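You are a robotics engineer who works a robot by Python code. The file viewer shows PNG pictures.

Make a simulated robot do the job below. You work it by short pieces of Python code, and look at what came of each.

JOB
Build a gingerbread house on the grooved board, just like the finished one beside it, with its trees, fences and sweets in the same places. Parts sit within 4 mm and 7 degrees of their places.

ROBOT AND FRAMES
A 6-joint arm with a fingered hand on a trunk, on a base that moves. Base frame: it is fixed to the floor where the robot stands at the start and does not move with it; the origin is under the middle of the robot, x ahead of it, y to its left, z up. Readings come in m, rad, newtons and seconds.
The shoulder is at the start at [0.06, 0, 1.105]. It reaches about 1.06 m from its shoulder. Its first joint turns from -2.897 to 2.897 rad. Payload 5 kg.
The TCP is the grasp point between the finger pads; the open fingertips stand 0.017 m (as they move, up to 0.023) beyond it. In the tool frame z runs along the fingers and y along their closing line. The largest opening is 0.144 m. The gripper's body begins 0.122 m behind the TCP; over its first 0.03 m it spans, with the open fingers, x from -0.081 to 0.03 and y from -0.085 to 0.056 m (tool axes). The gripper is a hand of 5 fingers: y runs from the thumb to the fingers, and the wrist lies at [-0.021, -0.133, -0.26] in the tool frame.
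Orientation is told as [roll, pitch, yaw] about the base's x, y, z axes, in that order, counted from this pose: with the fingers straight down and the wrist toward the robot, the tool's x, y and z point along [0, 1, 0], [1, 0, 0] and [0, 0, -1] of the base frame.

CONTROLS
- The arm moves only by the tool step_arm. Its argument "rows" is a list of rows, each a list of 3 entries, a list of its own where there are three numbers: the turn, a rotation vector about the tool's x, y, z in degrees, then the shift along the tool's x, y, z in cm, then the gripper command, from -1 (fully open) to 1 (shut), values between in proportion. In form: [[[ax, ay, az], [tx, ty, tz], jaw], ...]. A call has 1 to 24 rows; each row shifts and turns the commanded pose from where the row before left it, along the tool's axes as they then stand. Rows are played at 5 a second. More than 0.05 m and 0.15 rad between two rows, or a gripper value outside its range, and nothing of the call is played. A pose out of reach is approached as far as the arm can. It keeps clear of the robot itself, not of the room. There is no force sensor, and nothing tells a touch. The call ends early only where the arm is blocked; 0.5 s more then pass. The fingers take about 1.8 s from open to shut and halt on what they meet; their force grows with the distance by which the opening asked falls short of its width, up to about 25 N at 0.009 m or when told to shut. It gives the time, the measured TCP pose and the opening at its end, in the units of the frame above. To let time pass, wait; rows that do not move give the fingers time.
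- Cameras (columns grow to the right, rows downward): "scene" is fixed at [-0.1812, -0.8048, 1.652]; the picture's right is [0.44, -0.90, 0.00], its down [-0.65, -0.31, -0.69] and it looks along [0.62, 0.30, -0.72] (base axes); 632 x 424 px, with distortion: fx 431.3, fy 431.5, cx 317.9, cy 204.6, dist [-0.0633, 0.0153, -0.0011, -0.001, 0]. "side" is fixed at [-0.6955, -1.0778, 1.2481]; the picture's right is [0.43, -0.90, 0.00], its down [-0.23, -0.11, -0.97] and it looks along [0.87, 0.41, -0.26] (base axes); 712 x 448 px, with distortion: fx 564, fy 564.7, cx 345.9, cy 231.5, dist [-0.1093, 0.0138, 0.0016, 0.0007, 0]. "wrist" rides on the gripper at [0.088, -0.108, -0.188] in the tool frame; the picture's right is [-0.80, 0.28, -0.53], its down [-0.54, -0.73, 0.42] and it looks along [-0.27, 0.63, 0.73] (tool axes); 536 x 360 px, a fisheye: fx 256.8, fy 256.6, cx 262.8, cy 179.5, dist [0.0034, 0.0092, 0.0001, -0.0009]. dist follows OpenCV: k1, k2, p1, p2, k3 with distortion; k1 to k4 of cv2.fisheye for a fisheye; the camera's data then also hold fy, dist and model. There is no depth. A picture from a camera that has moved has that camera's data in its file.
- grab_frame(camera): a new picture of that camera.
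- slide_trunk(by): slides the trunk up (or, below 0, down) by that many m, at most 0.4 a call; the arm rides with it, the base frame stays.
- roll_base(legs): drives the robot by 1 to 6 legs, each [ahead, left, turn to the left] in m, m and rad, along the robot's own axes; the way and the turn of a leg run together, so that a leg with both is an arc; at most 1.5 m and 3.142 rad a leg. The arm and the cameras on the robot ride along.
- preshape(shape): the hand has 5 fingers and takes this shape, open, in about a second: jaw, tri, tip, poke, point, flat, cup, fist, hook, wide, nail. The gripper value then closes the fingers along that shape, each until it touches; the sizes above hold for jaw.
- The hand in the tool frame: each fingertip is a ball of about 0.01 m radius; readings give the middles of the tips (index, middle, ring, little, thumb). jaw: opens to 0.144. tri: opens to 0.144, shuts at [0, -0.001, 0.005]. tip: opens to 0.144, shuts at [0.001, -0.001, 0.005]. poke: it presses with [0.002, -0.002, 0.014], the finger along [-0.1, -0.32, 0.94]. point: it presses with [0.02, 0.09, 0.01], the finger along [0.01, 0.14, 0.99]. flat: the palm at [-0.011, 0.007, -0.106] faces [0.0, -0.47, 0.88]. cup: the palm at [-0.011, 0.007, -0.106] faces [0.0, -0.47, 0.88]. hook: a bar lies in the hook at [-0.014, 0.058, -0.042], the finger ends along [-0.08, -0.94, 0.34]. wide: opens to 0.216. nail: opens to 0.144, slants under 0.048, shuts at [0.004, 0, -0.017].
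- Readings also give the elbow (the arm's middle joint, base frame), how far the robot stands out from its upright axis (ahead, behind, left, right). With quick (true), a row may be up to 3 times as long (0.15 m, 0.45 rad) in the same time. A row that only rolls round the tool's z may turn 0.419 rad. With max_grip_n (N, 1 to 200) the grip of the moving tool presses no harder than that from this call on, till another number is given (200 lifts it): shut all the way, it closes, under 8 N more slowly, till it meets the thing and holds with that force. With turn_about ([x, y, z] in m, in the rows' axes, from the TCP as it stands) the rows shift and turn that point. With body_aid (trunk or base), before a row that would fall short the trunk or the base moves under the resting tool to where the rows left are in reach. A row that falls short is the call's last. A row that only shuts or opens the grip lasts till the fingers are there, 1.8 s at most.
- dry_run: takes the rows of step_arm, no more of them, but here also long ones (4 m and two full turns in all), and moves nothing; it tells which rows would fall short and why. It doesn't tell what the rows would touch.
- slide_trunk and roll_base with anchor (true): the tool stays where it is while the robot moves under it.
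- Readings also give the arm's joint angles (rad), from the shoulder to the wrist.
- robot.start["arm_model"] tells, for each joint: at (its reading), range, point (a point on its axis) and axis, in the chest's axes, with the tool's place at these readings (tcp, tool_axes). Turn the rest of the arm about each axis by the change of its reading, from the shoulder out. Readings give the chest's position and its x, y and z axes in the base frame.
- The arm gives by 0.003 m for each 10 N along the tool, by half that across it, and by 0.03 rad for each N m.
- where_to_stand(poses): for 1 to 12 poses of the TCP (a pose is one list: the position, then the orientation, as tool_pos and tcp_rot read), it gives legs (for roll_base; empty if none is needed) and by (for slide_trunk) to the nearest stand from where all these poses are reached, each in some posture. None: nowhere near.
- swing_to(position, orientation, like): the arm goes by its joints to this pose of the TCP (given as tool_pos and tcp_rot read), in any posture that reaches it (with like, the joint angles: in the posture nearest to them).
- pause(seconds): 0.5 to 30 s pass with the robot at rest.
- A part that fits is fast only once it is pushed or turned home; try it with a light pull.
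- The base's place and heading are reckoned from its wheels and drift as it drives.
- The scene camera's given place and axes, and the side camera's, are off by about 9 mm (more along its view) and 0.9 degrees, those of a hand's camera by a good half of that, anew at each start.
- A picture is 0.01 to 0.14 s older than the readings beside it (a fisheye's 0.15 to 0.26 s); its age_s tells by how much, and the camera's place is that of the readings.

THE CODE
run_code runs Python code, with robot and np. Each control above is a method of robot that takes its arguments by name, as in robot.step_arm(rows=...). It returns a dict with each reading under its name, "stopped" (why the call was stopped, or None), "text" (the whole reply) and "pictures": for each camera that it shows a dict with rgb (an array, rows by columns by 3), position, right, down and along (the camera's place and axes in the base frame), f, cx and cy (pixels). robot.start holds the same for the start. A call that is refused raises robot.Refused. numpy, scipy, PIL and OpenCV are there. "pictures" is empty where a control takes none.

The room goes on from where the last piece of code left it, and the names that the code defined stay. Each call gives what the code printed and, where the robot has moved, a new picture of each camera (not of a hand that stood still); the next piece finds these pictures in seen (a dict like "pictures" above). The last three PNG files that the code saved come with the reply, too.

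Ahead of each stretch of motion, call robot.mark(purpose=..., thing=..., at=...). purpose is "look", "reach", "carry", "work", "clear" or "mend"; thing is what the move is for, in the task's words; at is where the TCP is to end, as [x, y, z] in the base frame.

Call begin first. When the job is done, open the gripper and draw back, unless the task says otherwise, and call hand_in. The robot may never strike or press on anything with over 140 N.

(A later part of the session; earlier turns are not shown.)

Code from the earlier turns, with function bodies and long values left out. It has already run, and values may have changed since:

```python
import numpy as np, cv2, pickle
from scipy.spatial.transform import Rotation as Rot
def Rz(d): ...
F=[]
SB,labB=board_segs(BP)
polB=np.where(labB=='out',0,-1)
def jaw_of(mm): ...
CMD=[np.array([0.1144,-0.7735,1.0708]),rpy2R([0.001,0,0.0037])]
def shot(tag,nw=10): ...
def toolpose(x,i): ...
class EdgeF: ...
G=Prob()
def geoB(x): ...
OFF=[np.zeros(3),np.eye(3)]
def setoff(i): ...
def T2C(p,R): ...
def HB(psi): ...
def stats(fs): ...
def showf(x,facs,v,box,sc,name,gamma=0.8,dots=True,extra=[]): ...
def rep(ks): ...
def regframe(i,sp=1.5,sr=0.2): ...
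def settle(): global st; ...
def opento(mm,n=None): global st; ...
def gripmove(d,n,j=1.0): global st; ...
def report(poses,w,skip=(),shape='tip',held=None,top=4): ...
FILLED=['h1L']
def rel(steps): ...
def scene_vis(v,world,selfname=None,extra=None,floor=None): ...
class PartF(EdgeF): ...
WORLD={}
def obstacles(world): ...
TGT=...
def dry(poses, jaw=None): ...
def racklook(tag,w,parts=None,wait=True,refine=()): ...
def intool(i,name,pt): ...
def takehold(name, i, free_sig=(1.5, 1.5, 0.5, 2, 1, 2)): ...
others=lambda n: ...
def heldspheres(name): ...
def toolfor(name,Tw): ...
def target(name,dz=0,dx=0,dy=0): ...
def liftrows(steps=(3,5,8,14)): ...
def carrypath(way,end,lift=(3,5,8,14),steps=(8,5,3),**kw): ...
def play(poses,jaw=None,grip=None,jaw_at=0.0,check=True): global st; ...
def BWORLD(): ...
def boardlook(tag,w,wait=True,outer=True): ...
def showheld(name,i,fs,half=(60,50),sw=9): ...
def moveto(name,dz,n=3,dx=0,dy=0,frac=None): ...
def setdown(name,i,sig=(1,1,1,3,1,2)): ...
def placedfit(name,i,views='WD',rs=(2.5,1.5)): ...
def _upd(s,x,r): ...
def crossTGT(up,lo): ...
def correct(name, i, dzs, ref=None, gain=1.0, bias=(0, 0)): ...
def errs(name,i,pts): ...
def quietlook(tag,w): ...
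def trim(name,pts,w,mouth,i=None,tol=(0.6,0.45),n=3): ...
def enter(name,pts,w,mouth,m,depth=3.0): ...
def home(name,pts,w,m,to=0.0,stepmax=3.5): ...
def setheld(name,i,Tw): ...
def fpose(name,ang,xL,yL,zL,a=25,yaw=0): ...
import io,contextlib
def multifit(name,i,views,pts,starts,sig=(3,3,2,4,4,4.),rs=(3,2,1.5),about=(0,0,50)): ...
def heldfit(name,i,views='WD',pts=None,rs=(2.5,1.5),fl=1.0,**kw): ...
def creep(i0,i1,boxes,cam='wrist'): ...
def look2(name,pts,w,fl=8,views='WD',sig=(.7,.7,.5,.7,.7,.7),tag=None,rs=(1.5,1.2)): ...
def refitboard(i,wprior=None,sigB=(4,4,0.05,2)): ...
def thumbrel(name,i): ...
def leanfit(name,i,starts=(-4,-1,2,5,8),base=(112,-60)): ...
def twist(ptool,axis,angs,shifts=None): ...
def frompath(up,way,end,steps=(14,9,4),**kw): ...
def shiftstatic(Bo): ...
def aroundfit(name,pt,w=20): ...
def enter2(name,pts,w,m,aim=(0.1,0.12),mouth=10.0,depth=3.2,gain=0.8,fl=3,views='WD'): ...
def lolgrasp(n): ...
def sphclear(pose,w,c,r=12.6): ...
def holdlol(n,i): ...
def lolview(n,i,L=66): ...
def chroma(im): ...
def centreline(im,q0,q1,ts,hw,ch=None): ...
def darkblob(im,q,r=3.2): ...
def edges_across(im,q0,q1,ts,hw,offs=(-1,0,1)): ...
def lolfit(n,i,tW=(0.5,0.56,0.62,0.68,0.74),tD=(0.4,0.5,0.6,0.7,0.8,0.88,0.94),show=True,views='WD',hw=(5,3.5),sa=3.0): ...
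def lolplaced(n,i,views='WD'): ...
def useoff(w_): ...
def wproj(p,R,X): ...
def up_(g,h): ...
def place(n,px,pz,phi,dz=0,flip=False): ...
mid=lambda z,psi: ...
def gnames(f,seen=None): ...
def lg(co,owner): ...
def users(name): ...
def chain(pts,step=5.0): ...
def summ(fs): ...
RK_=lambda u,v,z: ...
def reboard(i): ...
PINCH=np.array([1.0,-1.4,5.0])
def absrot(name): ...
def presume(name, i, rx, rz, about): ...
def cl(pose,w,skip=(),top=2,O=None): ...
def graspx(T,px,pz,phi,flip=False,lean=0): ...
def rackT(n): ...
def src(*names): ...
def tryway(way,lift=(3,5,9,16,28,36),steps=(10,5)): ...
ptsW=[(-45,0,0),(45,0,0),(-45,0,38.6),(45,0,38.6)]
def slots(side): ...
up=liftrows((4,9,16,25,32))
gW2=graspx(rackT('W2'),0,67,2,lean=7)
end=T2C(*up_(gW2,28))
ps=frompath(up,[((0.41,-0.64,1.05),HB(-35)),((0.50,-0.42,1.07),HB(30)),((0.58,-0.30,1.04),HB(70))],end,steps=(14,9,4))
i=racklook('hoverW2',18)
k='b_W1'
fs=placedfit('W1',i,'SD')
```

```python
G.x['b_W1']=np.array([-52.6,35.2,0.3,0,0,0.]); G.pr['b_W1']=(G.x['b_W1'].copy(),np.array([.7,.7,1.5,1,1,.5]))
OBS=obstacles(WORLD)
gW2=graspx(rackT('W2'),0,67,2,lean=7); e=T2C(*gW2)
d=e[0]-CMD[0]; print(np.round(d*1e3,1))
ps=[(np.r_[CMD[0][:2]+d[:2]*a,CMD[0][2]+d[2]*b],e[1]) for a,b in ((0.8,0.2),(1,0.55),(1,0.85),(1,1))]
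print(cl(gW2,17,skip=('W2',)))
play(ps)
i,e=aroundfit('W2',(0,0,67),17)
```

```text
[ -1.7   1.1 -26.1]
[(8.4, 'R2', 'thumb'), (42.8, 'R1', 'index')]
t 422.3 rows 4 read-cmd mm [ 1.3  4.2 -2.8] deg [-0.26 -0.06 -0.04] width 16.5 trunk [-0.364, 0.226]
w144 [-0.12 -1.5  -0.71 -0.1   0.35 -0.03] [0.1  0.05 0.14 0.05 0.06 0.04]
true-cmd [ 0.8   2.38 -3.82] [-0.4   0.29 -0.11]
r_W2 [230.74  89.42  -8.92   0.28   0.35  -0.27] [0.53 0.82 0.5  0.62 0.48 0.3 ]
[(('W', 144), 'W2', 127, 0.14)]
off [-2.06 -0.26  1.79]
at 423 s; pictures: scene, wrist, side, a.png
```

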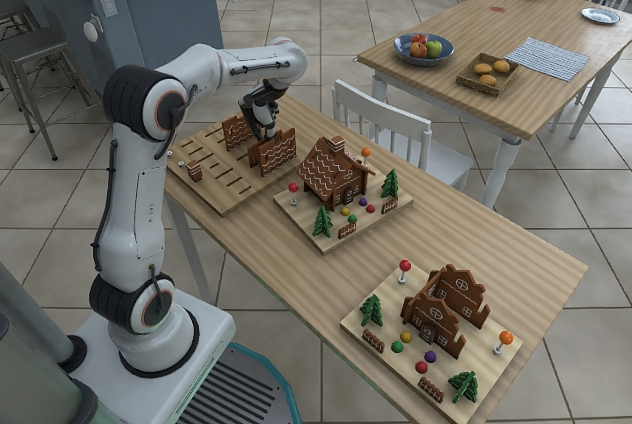

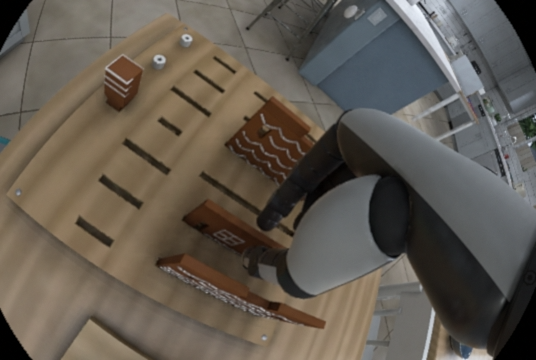

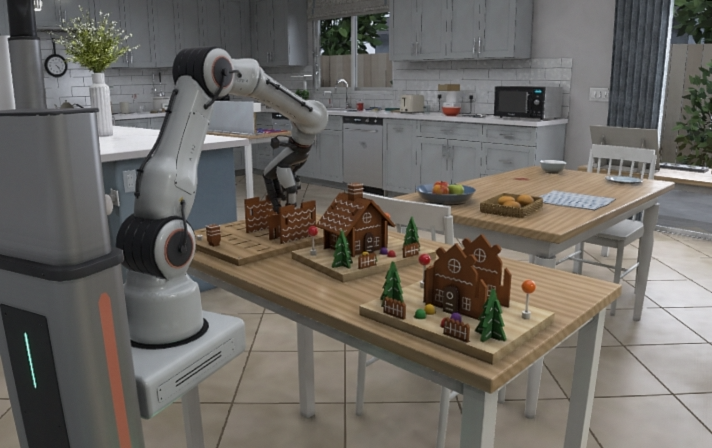

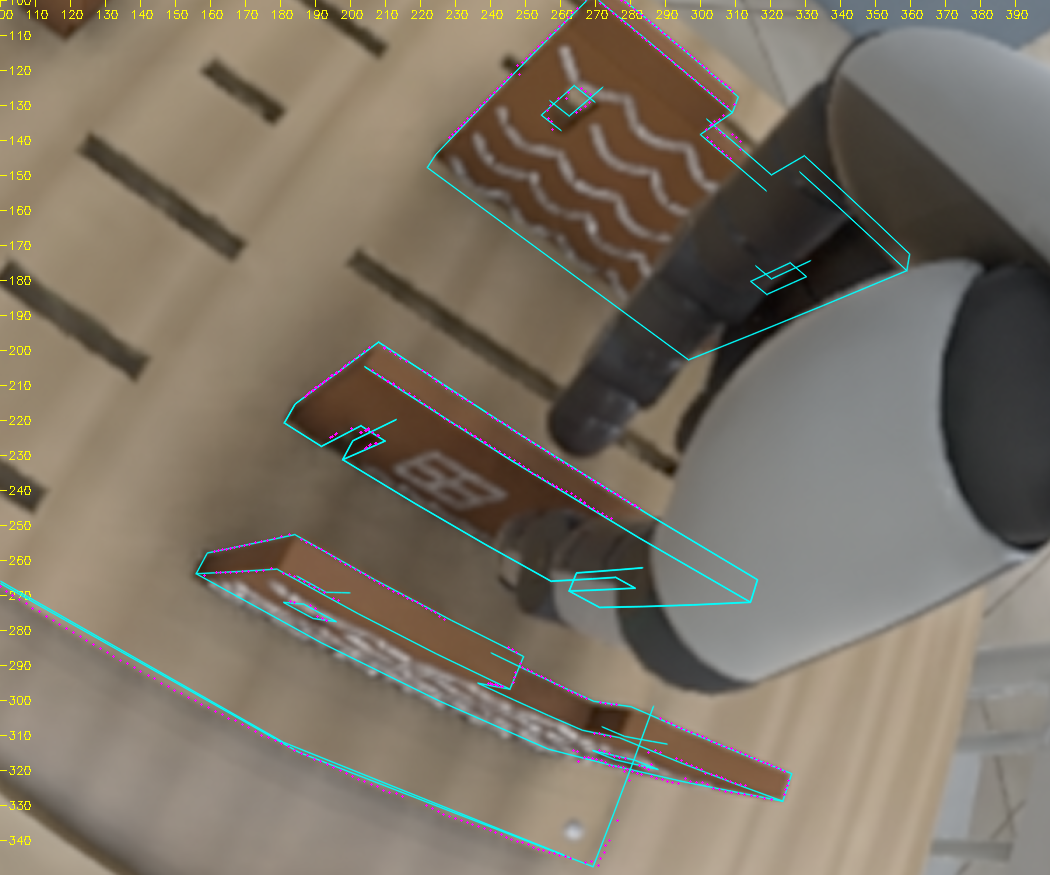

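```python
gripmove(CMD[1]@np.array([-1.8,-0.5,1.8])*1e-3,16)
i=racklook('gripW2',4,others('W2'))
k='r_W2'; x0=G.x[k].copy(); best=[]
for s in [(0,0),(0,-2),(0.5,-3),(0,2)]:
    G.x[k]=x0+[0,s[0],0,s[1],0,0]; G.pr[k]=(G.x[k].copy(),np.array([1.5,1.5,0.7,2,1,2.]))
    fs=[PartF((c,i),'W2',WORLD) for c in 'W']; G.solve(fs,free=[k],rs=(2.5,1.5))
    sc=sum(np.sum(np.exp(-(f.res(G.x)*f.sig)**2/(2*0.4**2))) for f in fs); best.append((sc,G.x[k].copy())); print(s,round(sc,1),np.round(G.x[k],1))
G.x[k]=max(best,key=lambda b:b[0])[1]
fs=takehold('W2',i); print(absrot('W2'),intool(i,'W2',(0,0,67)))
showf(G.x,F[i]['facs']+fs,('W',i),(140,170,340,340),5,'a.png',gamma=0.7);
```

```text
t 424.3 width 4.6 None tips [[2.2, 10.3, 4.5], [-12.7, -5.7, -73.7], [-0.3, -11.9, 4.2]] read-cmd [ 0.7  2.6 -3. ]
w145 [-0.07 -1.11 -0.98 -0.05  0.33 -0.06] [0.11 0.05 0.15 0.05 0.06 0.04]
true-cmd [ 0.28  1.95 -4.3 ] [-0.35  0.26 -0.14]
(0, 0) 102.4 [230.8  89.3  -9.   -0.4   0.2  -0.1]
(0, -2) 103.0 [230.6  89.1  -9.1  -0.7   0.3  -0.1]
(0.5, -3) 44.0 [230.5  89.8  -9.   -1.2   0.4   1.4]
(0, 2) 27.1 [231.1  88.8  -8.9   1.2  -0.   -2.6]
r_W2 [230.63  89.08  -9.13  -0.68   0.32  -0.08] [0.56 0.92 0.5  0.71 0.51 0.37]
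[(('W', 145), 'W2', 110, 0.24)]
h_W2 [ 3.2934  7.4403 71.1179] [6.26 2.37 0.14]
[6.2626 2.3743 0.1391] [0.5144 0.1371 4.5751]
at 425 s; pictures: scene, wrist, side, a.png
```

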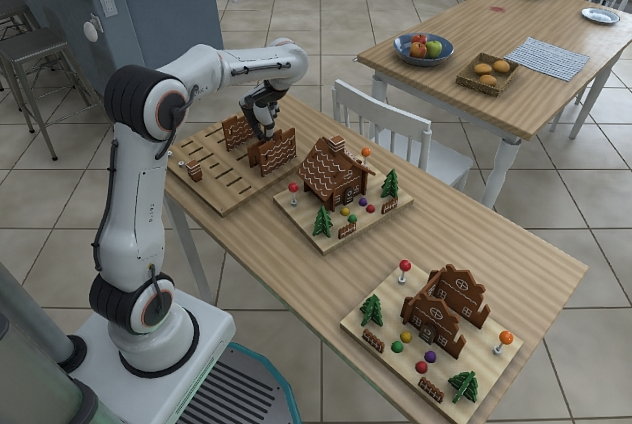

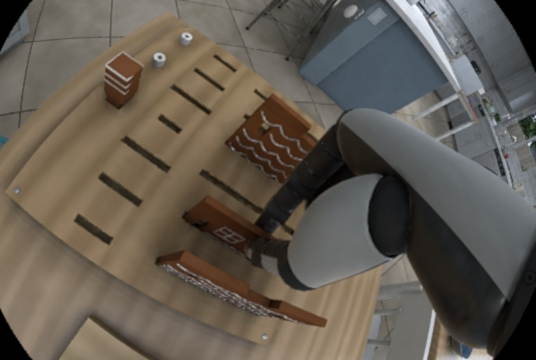

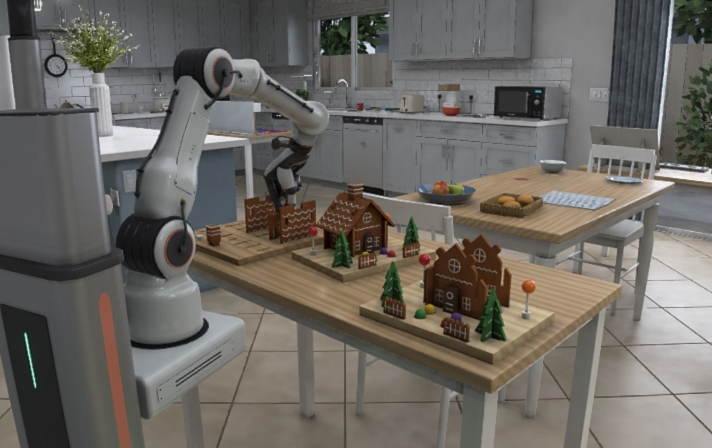

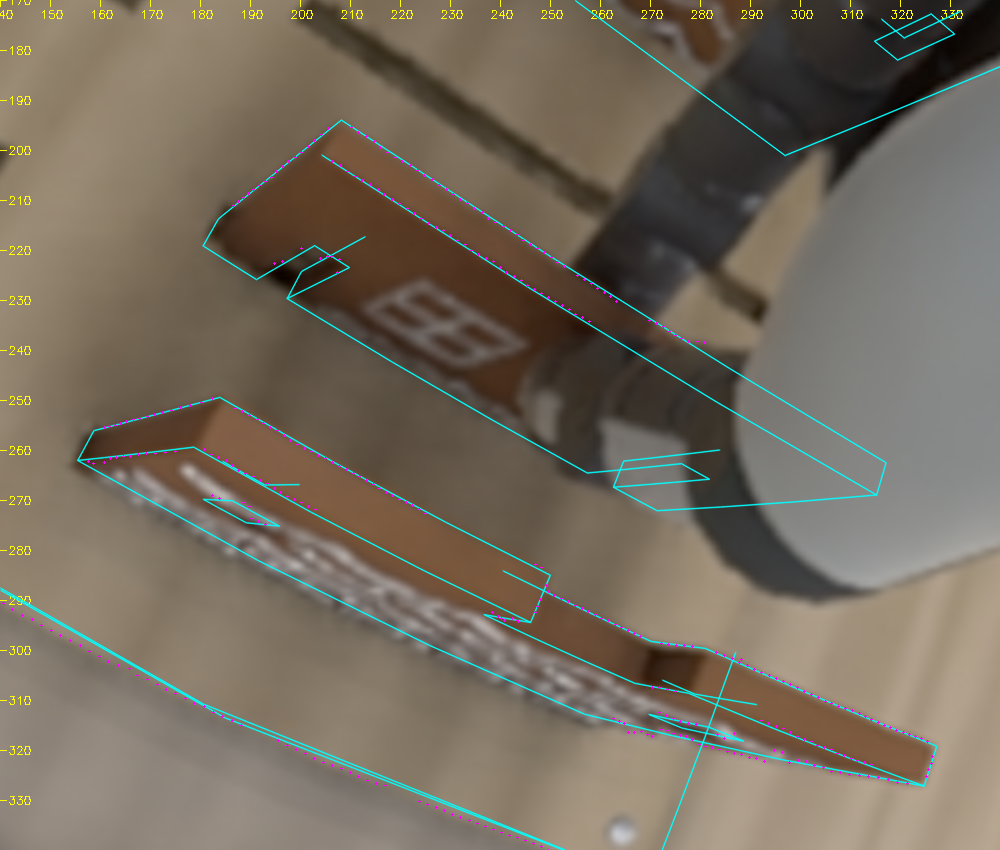

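```python
presume('W2',i,-2.0,3.0,(0,0,67))
OBS=obstacles(WORLD)
OFF[0]=np.array([-0.0003,0.0025,-0.0018]); OFF[1]=np.eye(3)
end=T2C(*toolfor('W2',target('W2',100,9,0))); print(end[0], np.round(np.degrees(Rot.from_matrix(end[1]@HB(-90).T).as_rotvec()),1))
for dz in (10,5,0): print(dz,cl(toolfor('W2',target('W2',dz)),4,top=3),cl(toolfor('W2',target('W2',dz)),20,top=2))
way=[((0.615,-0.27,1.06),HB(82)),((0.50,-0.42,1.12),HB(28)),((0.40,-0.66,1.11),HB(-35)),(end[0]+[0,0,0.07],end[1])]
ps=carrypath(way,end,lift=(3,5,9,16,28,36),steps=(16,10,4),v=0.047,w=0.149)
report(ps[3:],4,held=heldspheres('W2'),top=7)
print(np.round([p for p,_ in ps],3)[::2])
```

```text
presumed [-1.94  2.2   3.16] [ 3.  -2.2 71.5 -8.3 -0.   2.9]
[ 0.3271 -0.8978  0.9943] [-1.1  2.7 -3.4]
10 [(14.1, 'G2', 'ring'), (19.6, 'G1', 'thumb'), (33.3, 'lolO', 'index')] [(14.1, 'G2', 'ring'), (19.2, 'G1', 'thumb')]
5 [(10.7, 'G2', 'ring'), (18.2, 'G1', 'thumb'), (30.6, 'lolO', 'index')] [(10.7, 'G2', 'ring'), (18.1, 'G1', 'thumb')]
0 [(7.5, 'G2', 'ring'), (17.1, 'G1', 'thumb'), (28.0, 'lolO', 'index')] [(7.5, 'G2', 'ring'), (17.0, 'G1', 'thumb')]
31 rows err 0.0 smin 0.093 step 0.15 q [ 0.99  0.28  0.    1.47 -1.01  1.29  0.83] [(3.1, 'rack', 'held', 0), (15.3, 'G2', 'held', 89), (15.7, 'G1', 'held', 87), (15.7, 'R2', 'thumb', 0), (20.9, 'table', 'held', 0), (51.4, 'mchim', 'held', 28), (52.3, 'lolO', 'held', 92)]
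[[ 0.651 -0.238  0.889]
 [ 0.651 -0.238  0.903]
 [ 0.651 -0.238  0.947]
 [ 0.642 -0.246  1.003]
 [ 0.606 -0.283  1.064]
 [ 0.57  -0.329  1.084]
 [ 0.534 -0.375  1.102]
 [ 0.5   -0.424  1.118]
 [ 0.473 -0.486  1.117]
 [ 0.446 -0.549  1.115]
 [ 0.42  -0.613  1.112]
 [ 0.395 -0.678  1.106]
 [ 0.374 -0.746  1.094]
 [ 0.353 -0.814  1.08 ]
 [ 0.332 -0.881  1.066]
 [ 0.327 -0.898  1.024]
 [ 0.327 -0.898  0.998]]
at 425 s; pictures: none, as the robot has not moved
```

```python
assert dry(ps)
robot.mark(purpose='carry',thing='right wall',at=[float(x) for x in toolfor('W2',target('W2'))[0]])
play(ps)
i=boardlook('hoverW2',4)
fs=multifit('W2',i,'WDS',ptsW,[(0,0,0,0,0,0),(0,0,0,3,0,0),(0,0,0,-3,0,0),(0,0,0,0,3,0),(0,0,0,0,-3,0),(0,0,0,0,0,-2),(0,0,0,6,0,-2)],about=(0,0,67))
print(absrot('W2')); showheld('W2',i,fs)
for n in ('G1','G2'):
    k='b_'+n; G.pr[k]=(G.x[k].copy(),np.array([.3,.2,.1,1.,.3,.3])); placedfit(n,i,'WDS',rs=(2,1.3))
print(slots(1).tolist())
```

```text
every row is in reach
t 434.0 rows 34 read-cmd mm [-1.2  4.9 -0.1] deg [-0.18 -0.27  0.19] width 4.7 trunk [-0.364, 0.226]
w146 [ 0.5  -0.83 -0.76 -0.08 -0.06 -0.05] [0.38 0.67 0.52 0.13 0.14 0.06]
[(('W', 146), 'board', 127, 0.14)]
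true-cmd [-0.84  3.99 -0.21] [-0.23 -0.23  0.13]
274.4 [ 3.1 -1.1 71.2 -7.5 -0.1  2.6] (0, 0, 0, 0, -3, 0)
272.7 [ 3.2 -1.1 71.2 -7.5 -0.   2.6] (0, 0, 0, 3, 0, 0)
272.4 [ 3.2 -1.1 71.2 -7.5 -0.   2.6] (0, 0, 0, 0, 0, 0)
272.3 [ 3.1 -1.1 71.2 -7.5 -0.1  2.6] (0, 0, 0, -3, 0, 0)
h_W2 [ 3.18 -1.09 71.23 -7.53  0.    2.59] [0.19 0.11 0.22 0.11 0.22 0.12]
[(('W', 146), 'W2', 189, 0.32), (('D', 146), 'W2', 87, 0.36), (('S', 146), 'W2', 54, 0.42)]
W2 origin vs target [  0.48   9.05 101.88] rot deg [ 0.87  0.3  -0.14]
  pts-target [[0.48, 9.16, 102.12], [0.48, 8.94, 101.65], [0.68, 8.57, 102.12], [0.68, 8.35, 101.64]]
[-1.2151  2.2199  2.8793]
b_G1 [-0.56 80.08  0.43 -0.07 -0.11 -0.08] [0.17 0.16 0.09 0.09 0.14 0.11]
[(('W', 146), 'G1', 139, 0.32), (('D', 146), 'G1', 62, 0.17), (('S', 146), 'G1', 39, 0.34)]
G1 origin vs target [-0.56  0.08  0.43] rot deg [-0.07 -0.11 -0.08]
b_G2 [-0.54 -9.79  0.28  0.07 -0.1  -0.01] [0.17 0.18 0.09 0.11 0.12 0.14]
[(('W', 146), 'G2', 141, 0.32), (('D', 146), 'G2', 81, 0.36), (('S', 146), 'G2', 72, 0.42)]
G2 origin vs target [-0.54  0.21  0.28] rot deg [ 0.07 -0.1  -0.01]
[[[51.47, 80.06, 39.53], [51.39, 80.11, 83.53]], [[51.49, -9.84, 39.36], [51.42, -9.9, 83.36]]]
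at 434 s; pictures: scene, wrist, side, a.png, b.png, c.png
```

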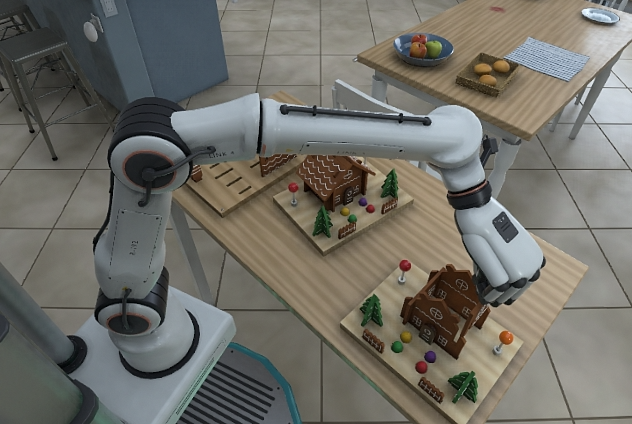

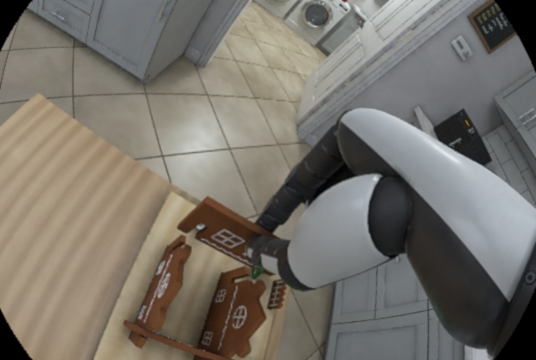

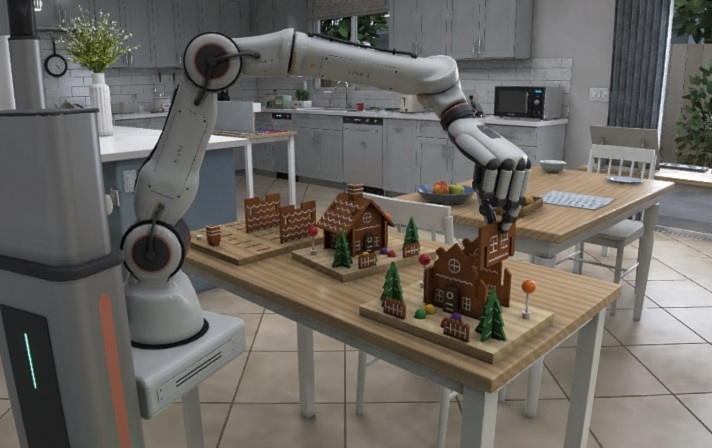

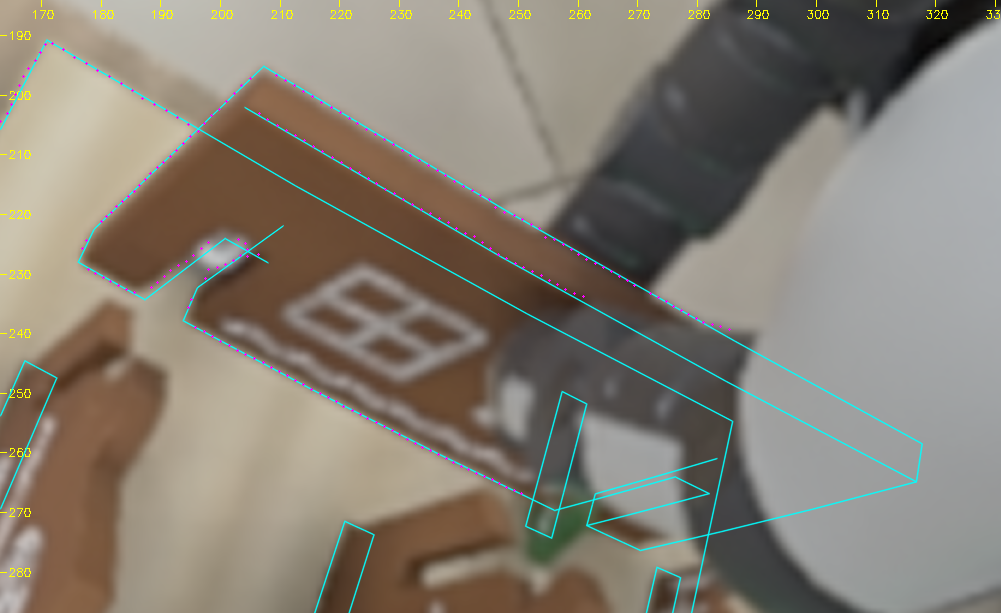

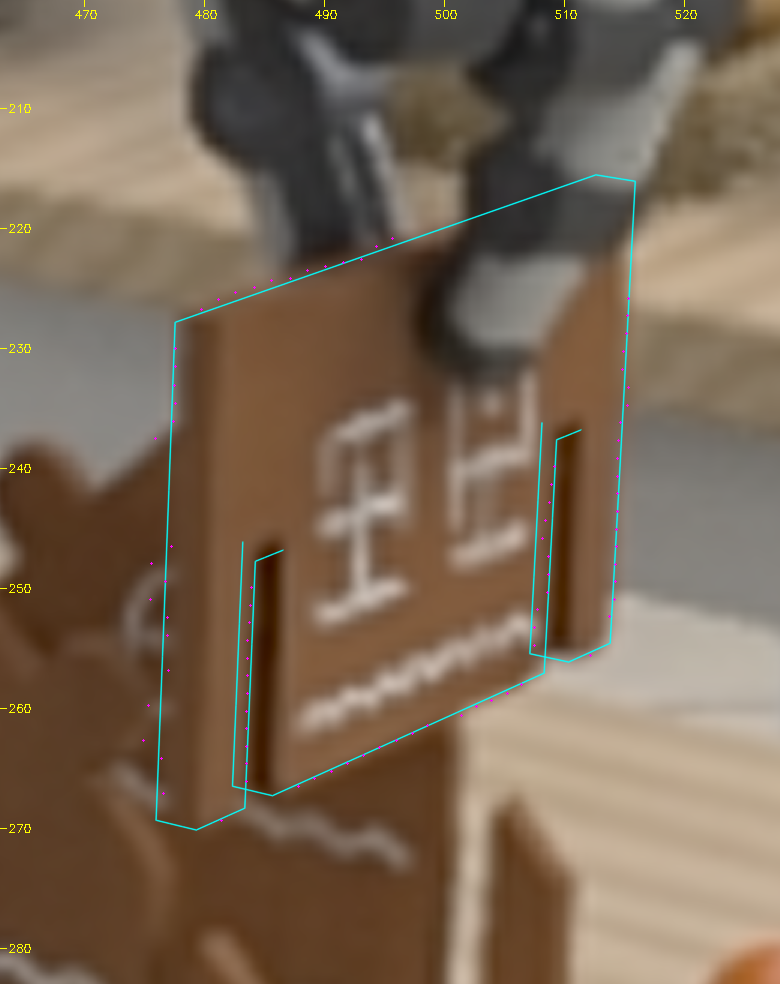

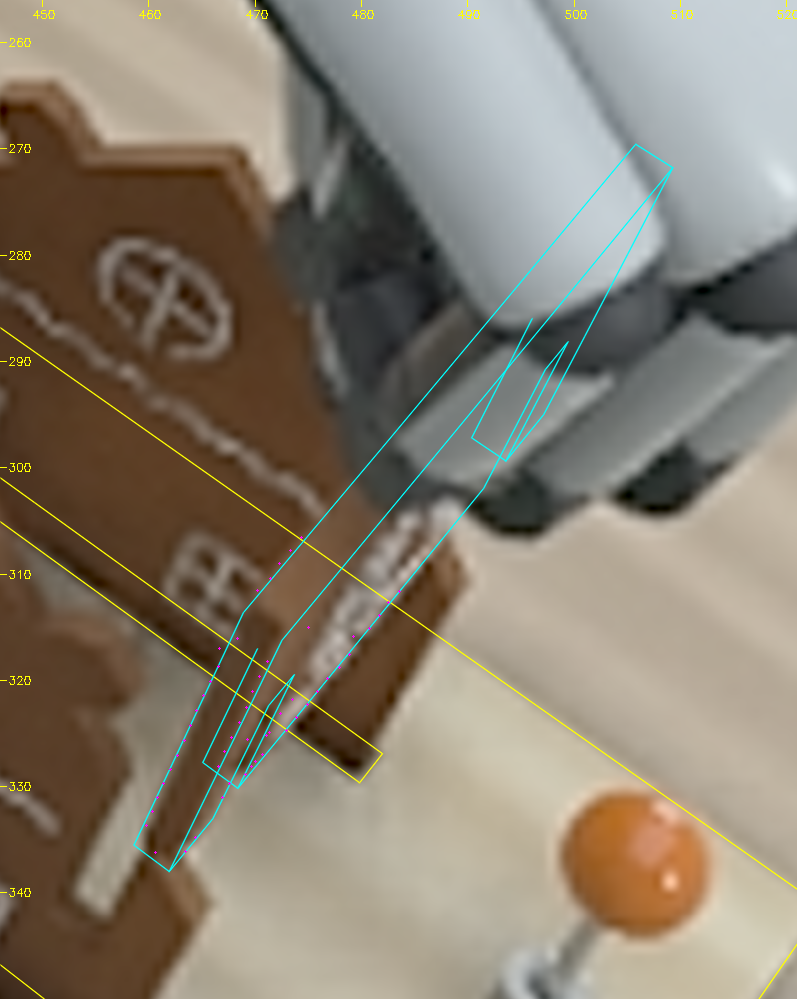

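```python
REG=['G1','G2','W1']
def houselook(tag,w,wait=True,show=False):
    if wait: settle()
    f=shot(tag); i=len(F)-1; regframe(i,1.2,0.15); f['w']=w; v=('W',i); W=BWORLD()
    fs=[EdgeF(v,['B','bd'],geoB,scene_vis(v,W,None,lambda X,uv,idx:~np.isin(labB[idx],FILLED)),pol=polB,name='board')]
    G.solve(fs,free=['w%d'%i],rs=(3,2),it=2)
    fs=fs+[PartF(v,n,W) for n in REG]
    G.solve(fs,free=['w%d'%i],rs=(2,1.5,1.2),it=2); f['facs']=fs
    rep(['w%d'%i]); stats(fs); setoff(i); return i
def quietlook(tag,w):
    with contextlib.redirect_stdout(io.StringIO()): i=houselook(tag,w)
    fs=F[i]['facs']; r=np.concatenate([f.res(G.x)*f.sig for f in fs]); print('reg',[len(f.res(G.x)) for f in fs],round(float(np.sqrt(np.mean(r**2))),2),np.round(G.x['w%d'%i],2))
    assert len(r)>150 and np.sqrt(np.mean(r**2))<0.5
    return i
TGT['W2']=(np.array([51.5,35.1,0]),Rz(-90.05))
moveto('W2',89,n=3)
i,m=look2('W2',ptsW,4,fl=1,views='WDS')
showf(G.x,F[i]['facs']+F[i]['hf'],('W',i),(100,170,320,360),4.7,'a.png',gamma=0.7);
```

```text
t 435.3 rows 3 read-cmd mm [ 1.6  1.7 -0.4] deg [-0.19  0.3  -0.19] width 4.7 trunk [-0.364, 0.226]
reg [133, 139, 124, 112] 0.24 [-0.13  0.43 -1.21 -0.03 -0.   -0.  ]
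147 W2 err [[1.21, 0.87, 87.86], [0.89, 0.87, 88.32], [1.17, 1.07, 87.86], [0.84, 1.07, 88.32]] rot [ 0.1 -0.3 -0.2] h [ 3.3 -1.1 71.2 -7.6  0.2  2.7] [('W', 178, 0.26), ('D', 91, 0.3), ('S', 52, 0.45)]
at 436 s; pictures: scene, wrist, side, a.png
```

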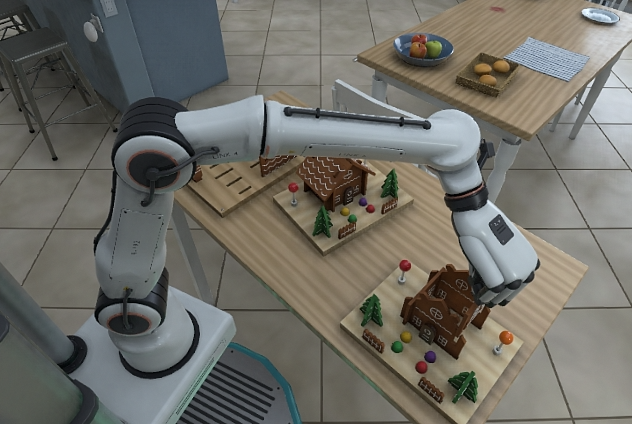

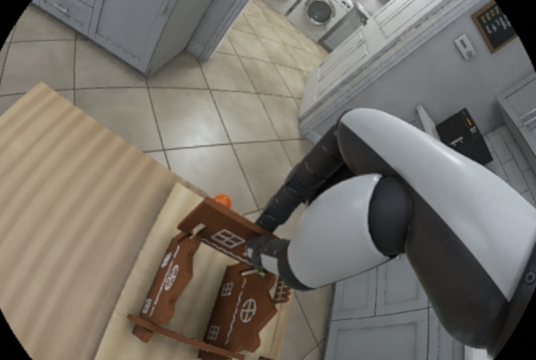

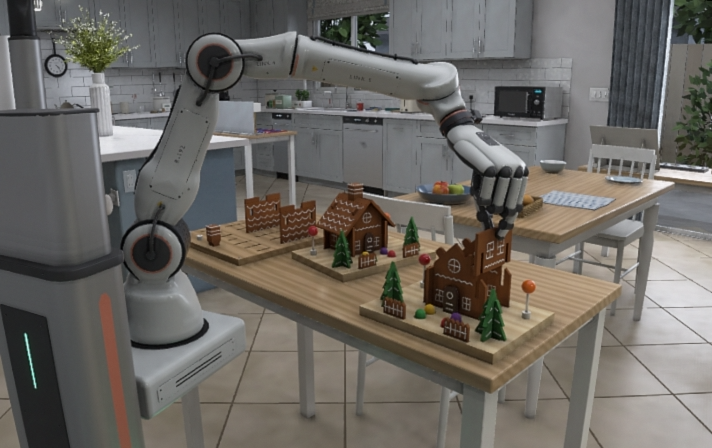

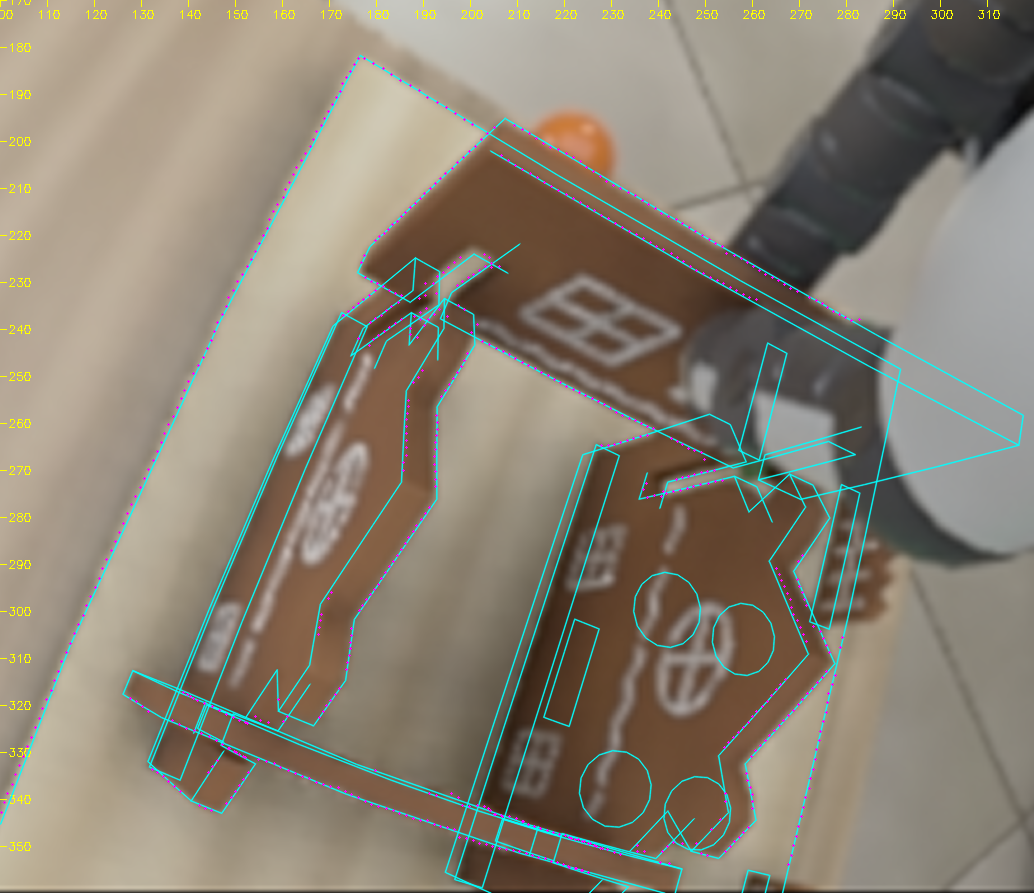

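```python
rel([(-1.2,-0.9,z) for z in (-1.5,-6,-12,-20,-28,-34,-37.5)])
i,m=look2('W2',ptsW,4,fl=1,views='WDS')
```

```text
t 437.5 rows 7 read-cmd mm [ 0.3  2.9 -1.8] deg [-0.19  0.3  -0.19] width 3.3 trunk [-0.364, 0.226]
reg [149, 132, 94, 108] 0.3 [ 0.36 -0.34 -1.13 -0.03 -0.11 -0.01]
148 W2 err [[-1.21, -0.62, 49.36], [-1.26, -0.62, 50.36], [-0.88, -0.19, 49.35], [-0.93, -0.18, 50.36]] rot [-0.5 -0.6 -0. ] h [ 2.8 -2.  71.2 -8.2 -0.2  2.9] [('W', 157, 0.2), ('D', 78, 0.38), ('S', 46, 0.49)]
at 438 s; pictures: scene, wrist, side
```

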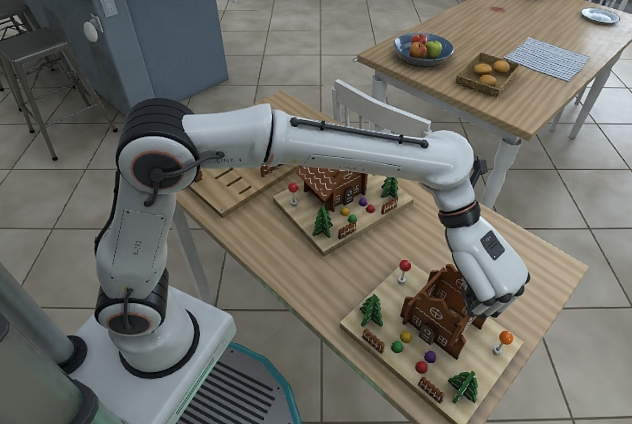

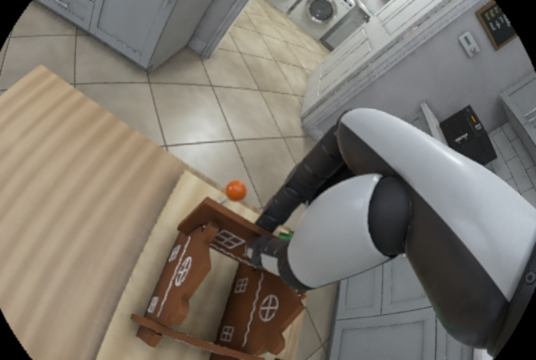

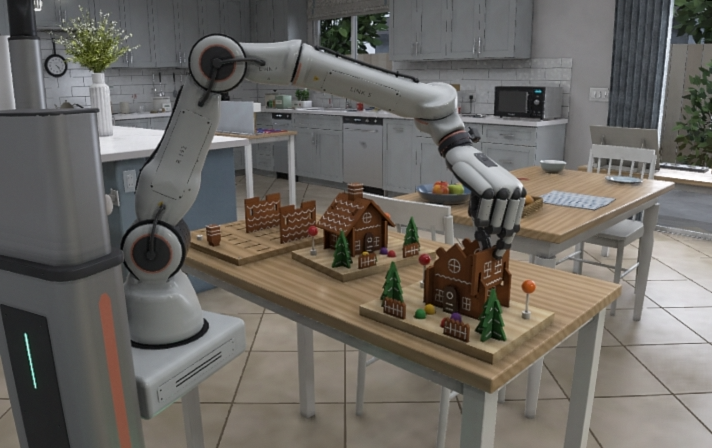

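```python
rel([(0.9,0.35,z) for z in (-1.0,-3.5,-6,-8)])
i,m=look2('W2',ptsW,4,fl=1,views='WDS'); showheld('W2',i,F[i]['hf'])
```

```text
t 439.1 rows 4 read-cmd mm [ 0.6  1.6 -0.4] deg [-0.19  0.3  -0.19] width 3.2 trunk [-0.364, 0.226]
reg [143, 147, 88, 112] 0.27 [-0.09  0.34 -1.29 -0.1  -0.11  0.02]
149 W2 err [[-0.25, 0.88, 41.89], [0.01, 0.89, 42.7], [0.24, 1.24, 41.88], [0.5, 1.24, 42.7]] rot [-0.7 -0.5  0.2] h [ 3.  -2.3 71.1 -8.4 -0.1  3.1] [('W', 154, 0.27), ('D', 68, 0.35), ('S', 40, 0.42)]
at 440 s; pictures: scene, wrist, side, a.png, b.png, c.png
```

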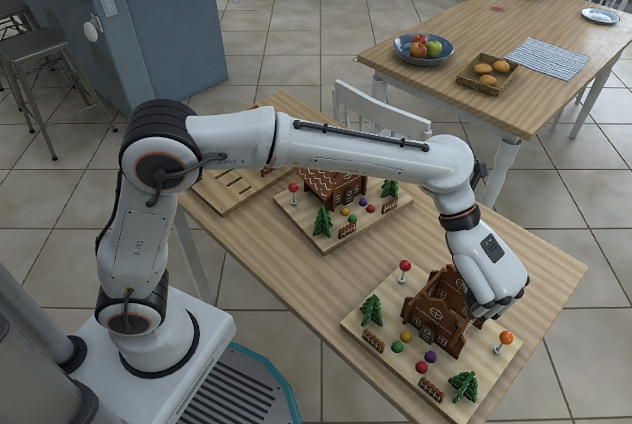

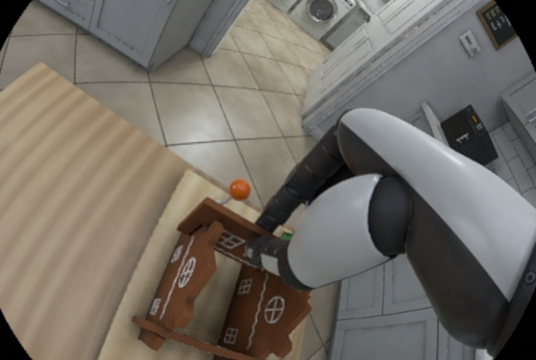

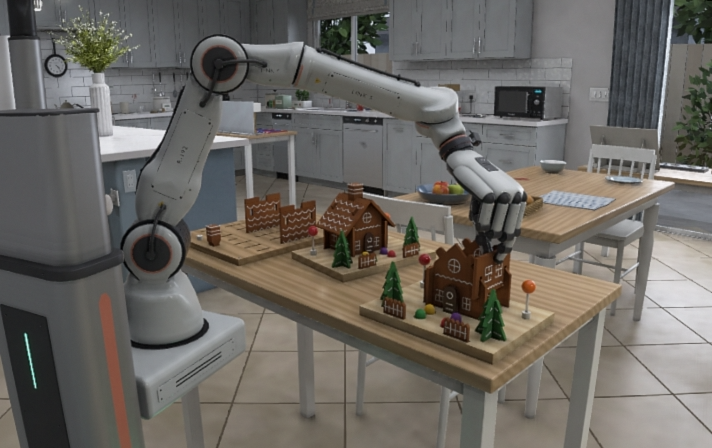

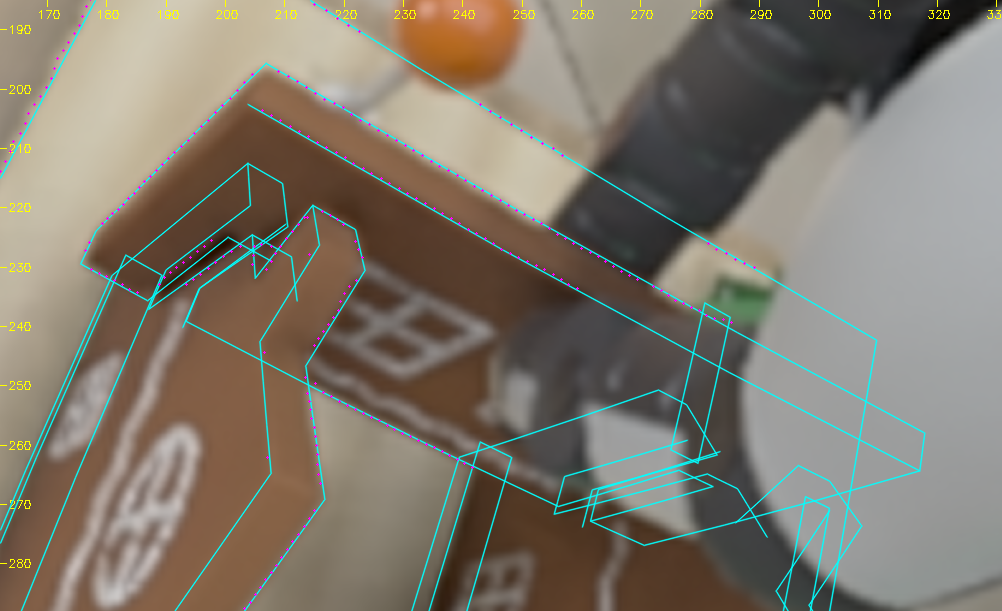

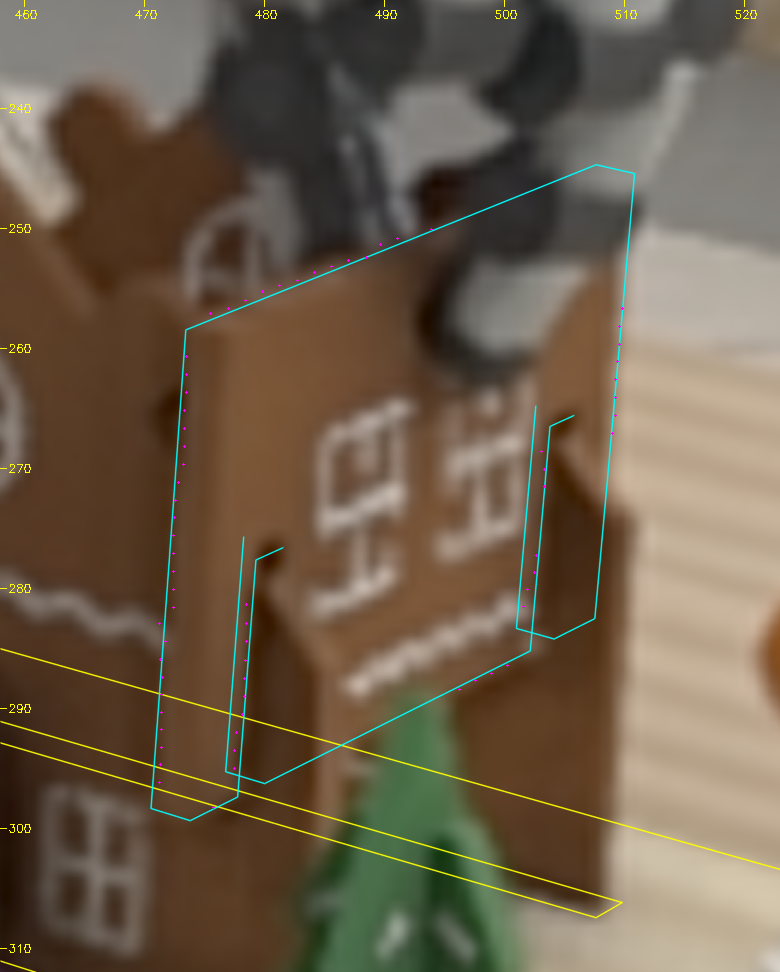

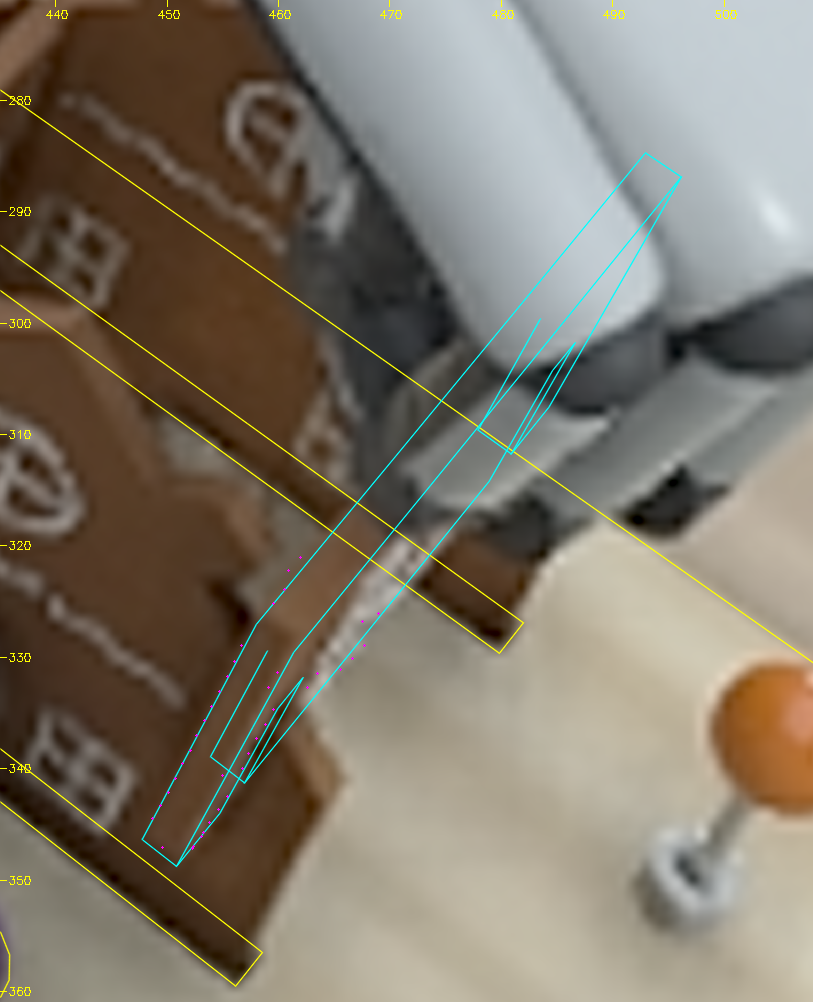

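```python
e=T2C(*toolfor('W2',target('W2',42.3))); d=e[0]-CMD[0]
play([(e[0]+[0,0,z*1e-3],e[1]) for z in (-1.0,-3.5,-6.5)])
i,m=look2('W2',ptsW,4,fl=1,views='WDS',sig=(.7,.7,1.5,1,1,1))
```

```text
t 440.5 rows 3 read-cmd mm [ 1.9  2.5 -2. ] deg [-0.07  0.11 -0.01] width 3.2 trunk [-0.364, 0.226]
reg [141, 150, 87, 92] 0.25 [-0.22 -0.08  0.52 -0.08 -0.02 -0.04]
150 W2 err [[-0.63, 0.06, 36.69], [-0.14, 0.06, 36.85], [-0.75, 0.13, 36.69], [-0.25, 0.13, 36.85]] rot [ 0.2 -0.1  0.3] h [ 2.7 -2.1 70.7 -8.2 -0.3  3.2] [('W', 150, 0.27), ('D', 68, 0.3), ('S', 41, 0.36)]
at 441 s; pictures: scene, wrist, side
```

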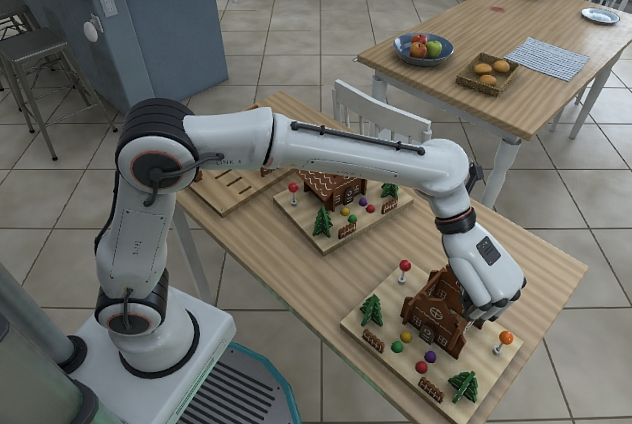

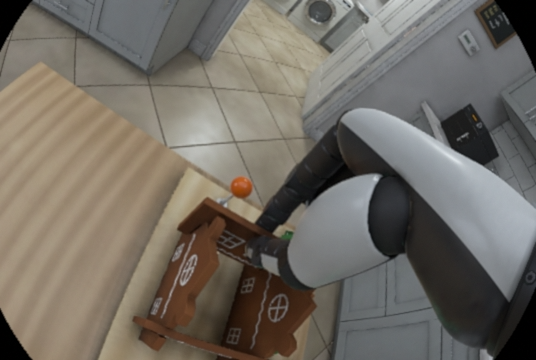

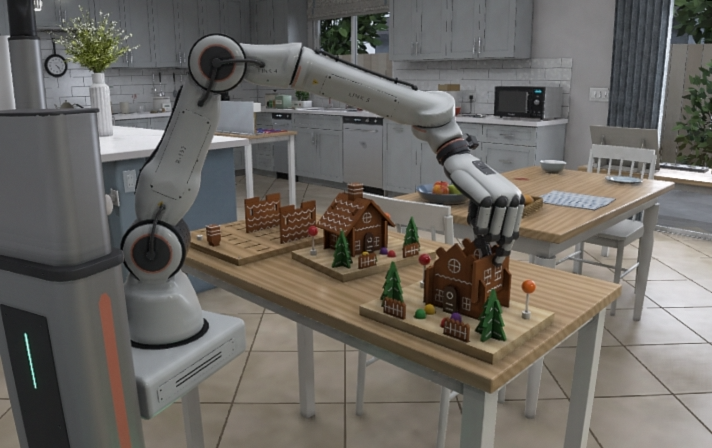

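```python
rel([(0.3,0,z) for z in (-2.5,-6.5,-12,-18,-24,-28.5,-31)])
i,m=look2('W2',ptsW,4,fl=1,views='WDS',sig=(.7,.7,1.5,1,1,1)); print(cl(toolpose(G.x,i),4,top=3))
```

```text
t 442.8 rows 7 read-cmd mm [ 0.4  2.1 -1.8] deg [-0.07  0.11 -0.01] width 3.1 trunk [-0.364, 0.226]
reg [144, 155, 75, 76] 0.31 [ 0.21 -0.28 -0.74 -0.37 -0.08  0.01]
151 W2 err [[0.6, -0.27, 4.77], [1.05, -0.27, 4.46], [0.59, -0.4, 4.77], [1.05, -0.4, 4.46]] rot [0.  0.2 0.3] h [ 3.  -2.6 70.7 -8.5 -0.1  3.2] [('W', 108, 0.33), ('D', 57, 0.48), ('S', 34, 0.36)]
[(9.8, 'G2', 'ring'), (19.0, 'G1', 'thumb'), (29.7, 'lolO', 'index')]
at 443 s; pictures: scene, wrist, side
```

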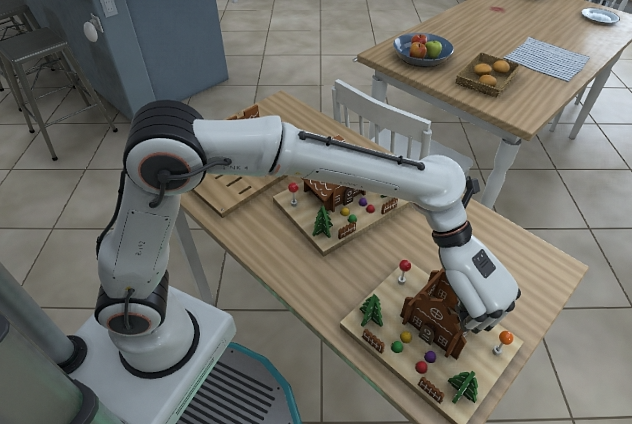

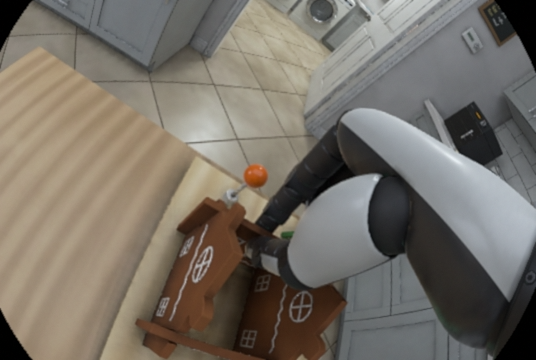

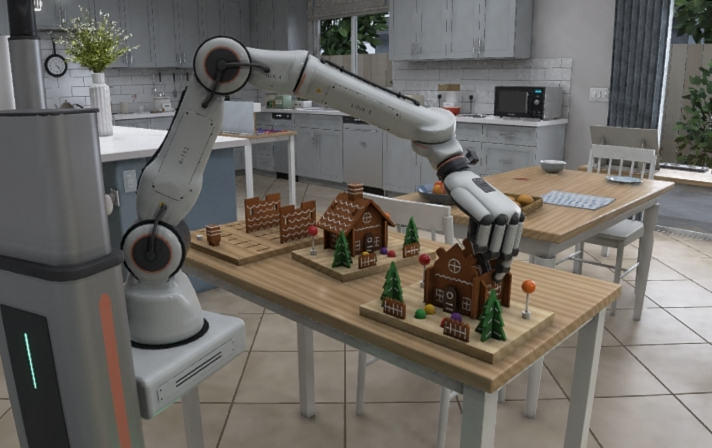

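```python
rel([(-0.6,0.2,-2.6),(-0.6,0.2,-4.4)])
setdown('W2',i); G.x['b_W2']=np.array([51.6,35.0,0.3,0,0,0.]); G.pr['b_W2']=(G.x['b_W2'].copy(),np.array([1,1,2,2,1,1.]))
robot.mark(purpose='clear',thing='right wall',at=[float(x) for x in CMD[0]+[0,0,0.08]])
opento(20)
i=quietlook('relW2',20); fs=placedfit('W2',i,'WDS')
showf(G.x,F[i]['facs']+fs,('W',i),(110,170,360,360),4,'a.png',gamma=0.7);showf(G.x,fs,('D',i),(430,225,530,325),9,'b.png',gamma=0.7);
```

```text
t 444.2 rows 2 read-cmd mm [ 0.6  1.9 -1.3] deg [-0.24 -0.01  0.05] width 3.1 trunk [-0.364, 0.226]
t 445.7 width 19.6 None
reg [145, 178, 89, 76] 0.31 [ 0.99 -0.45  0.37 -0.42 -0.16  0.05]
b_W2 [51.58 34.79  0.96 -0.29  0.64  0.41] [0.45 0.32 0.33 0.37 0.29 0.2 ]
[(('W', 152), 'W2', 116, 0.27), (('D', 152), 'W2', 57, 0.56), (('S', 152), 'W2', 30, 0.4)]
W2 origin vs target [0.31 0.08 0.96] rot deg [-0.29  0.64  0.41]
at 446 s; pictures: scene, wrist, side, a.png, b.png
```

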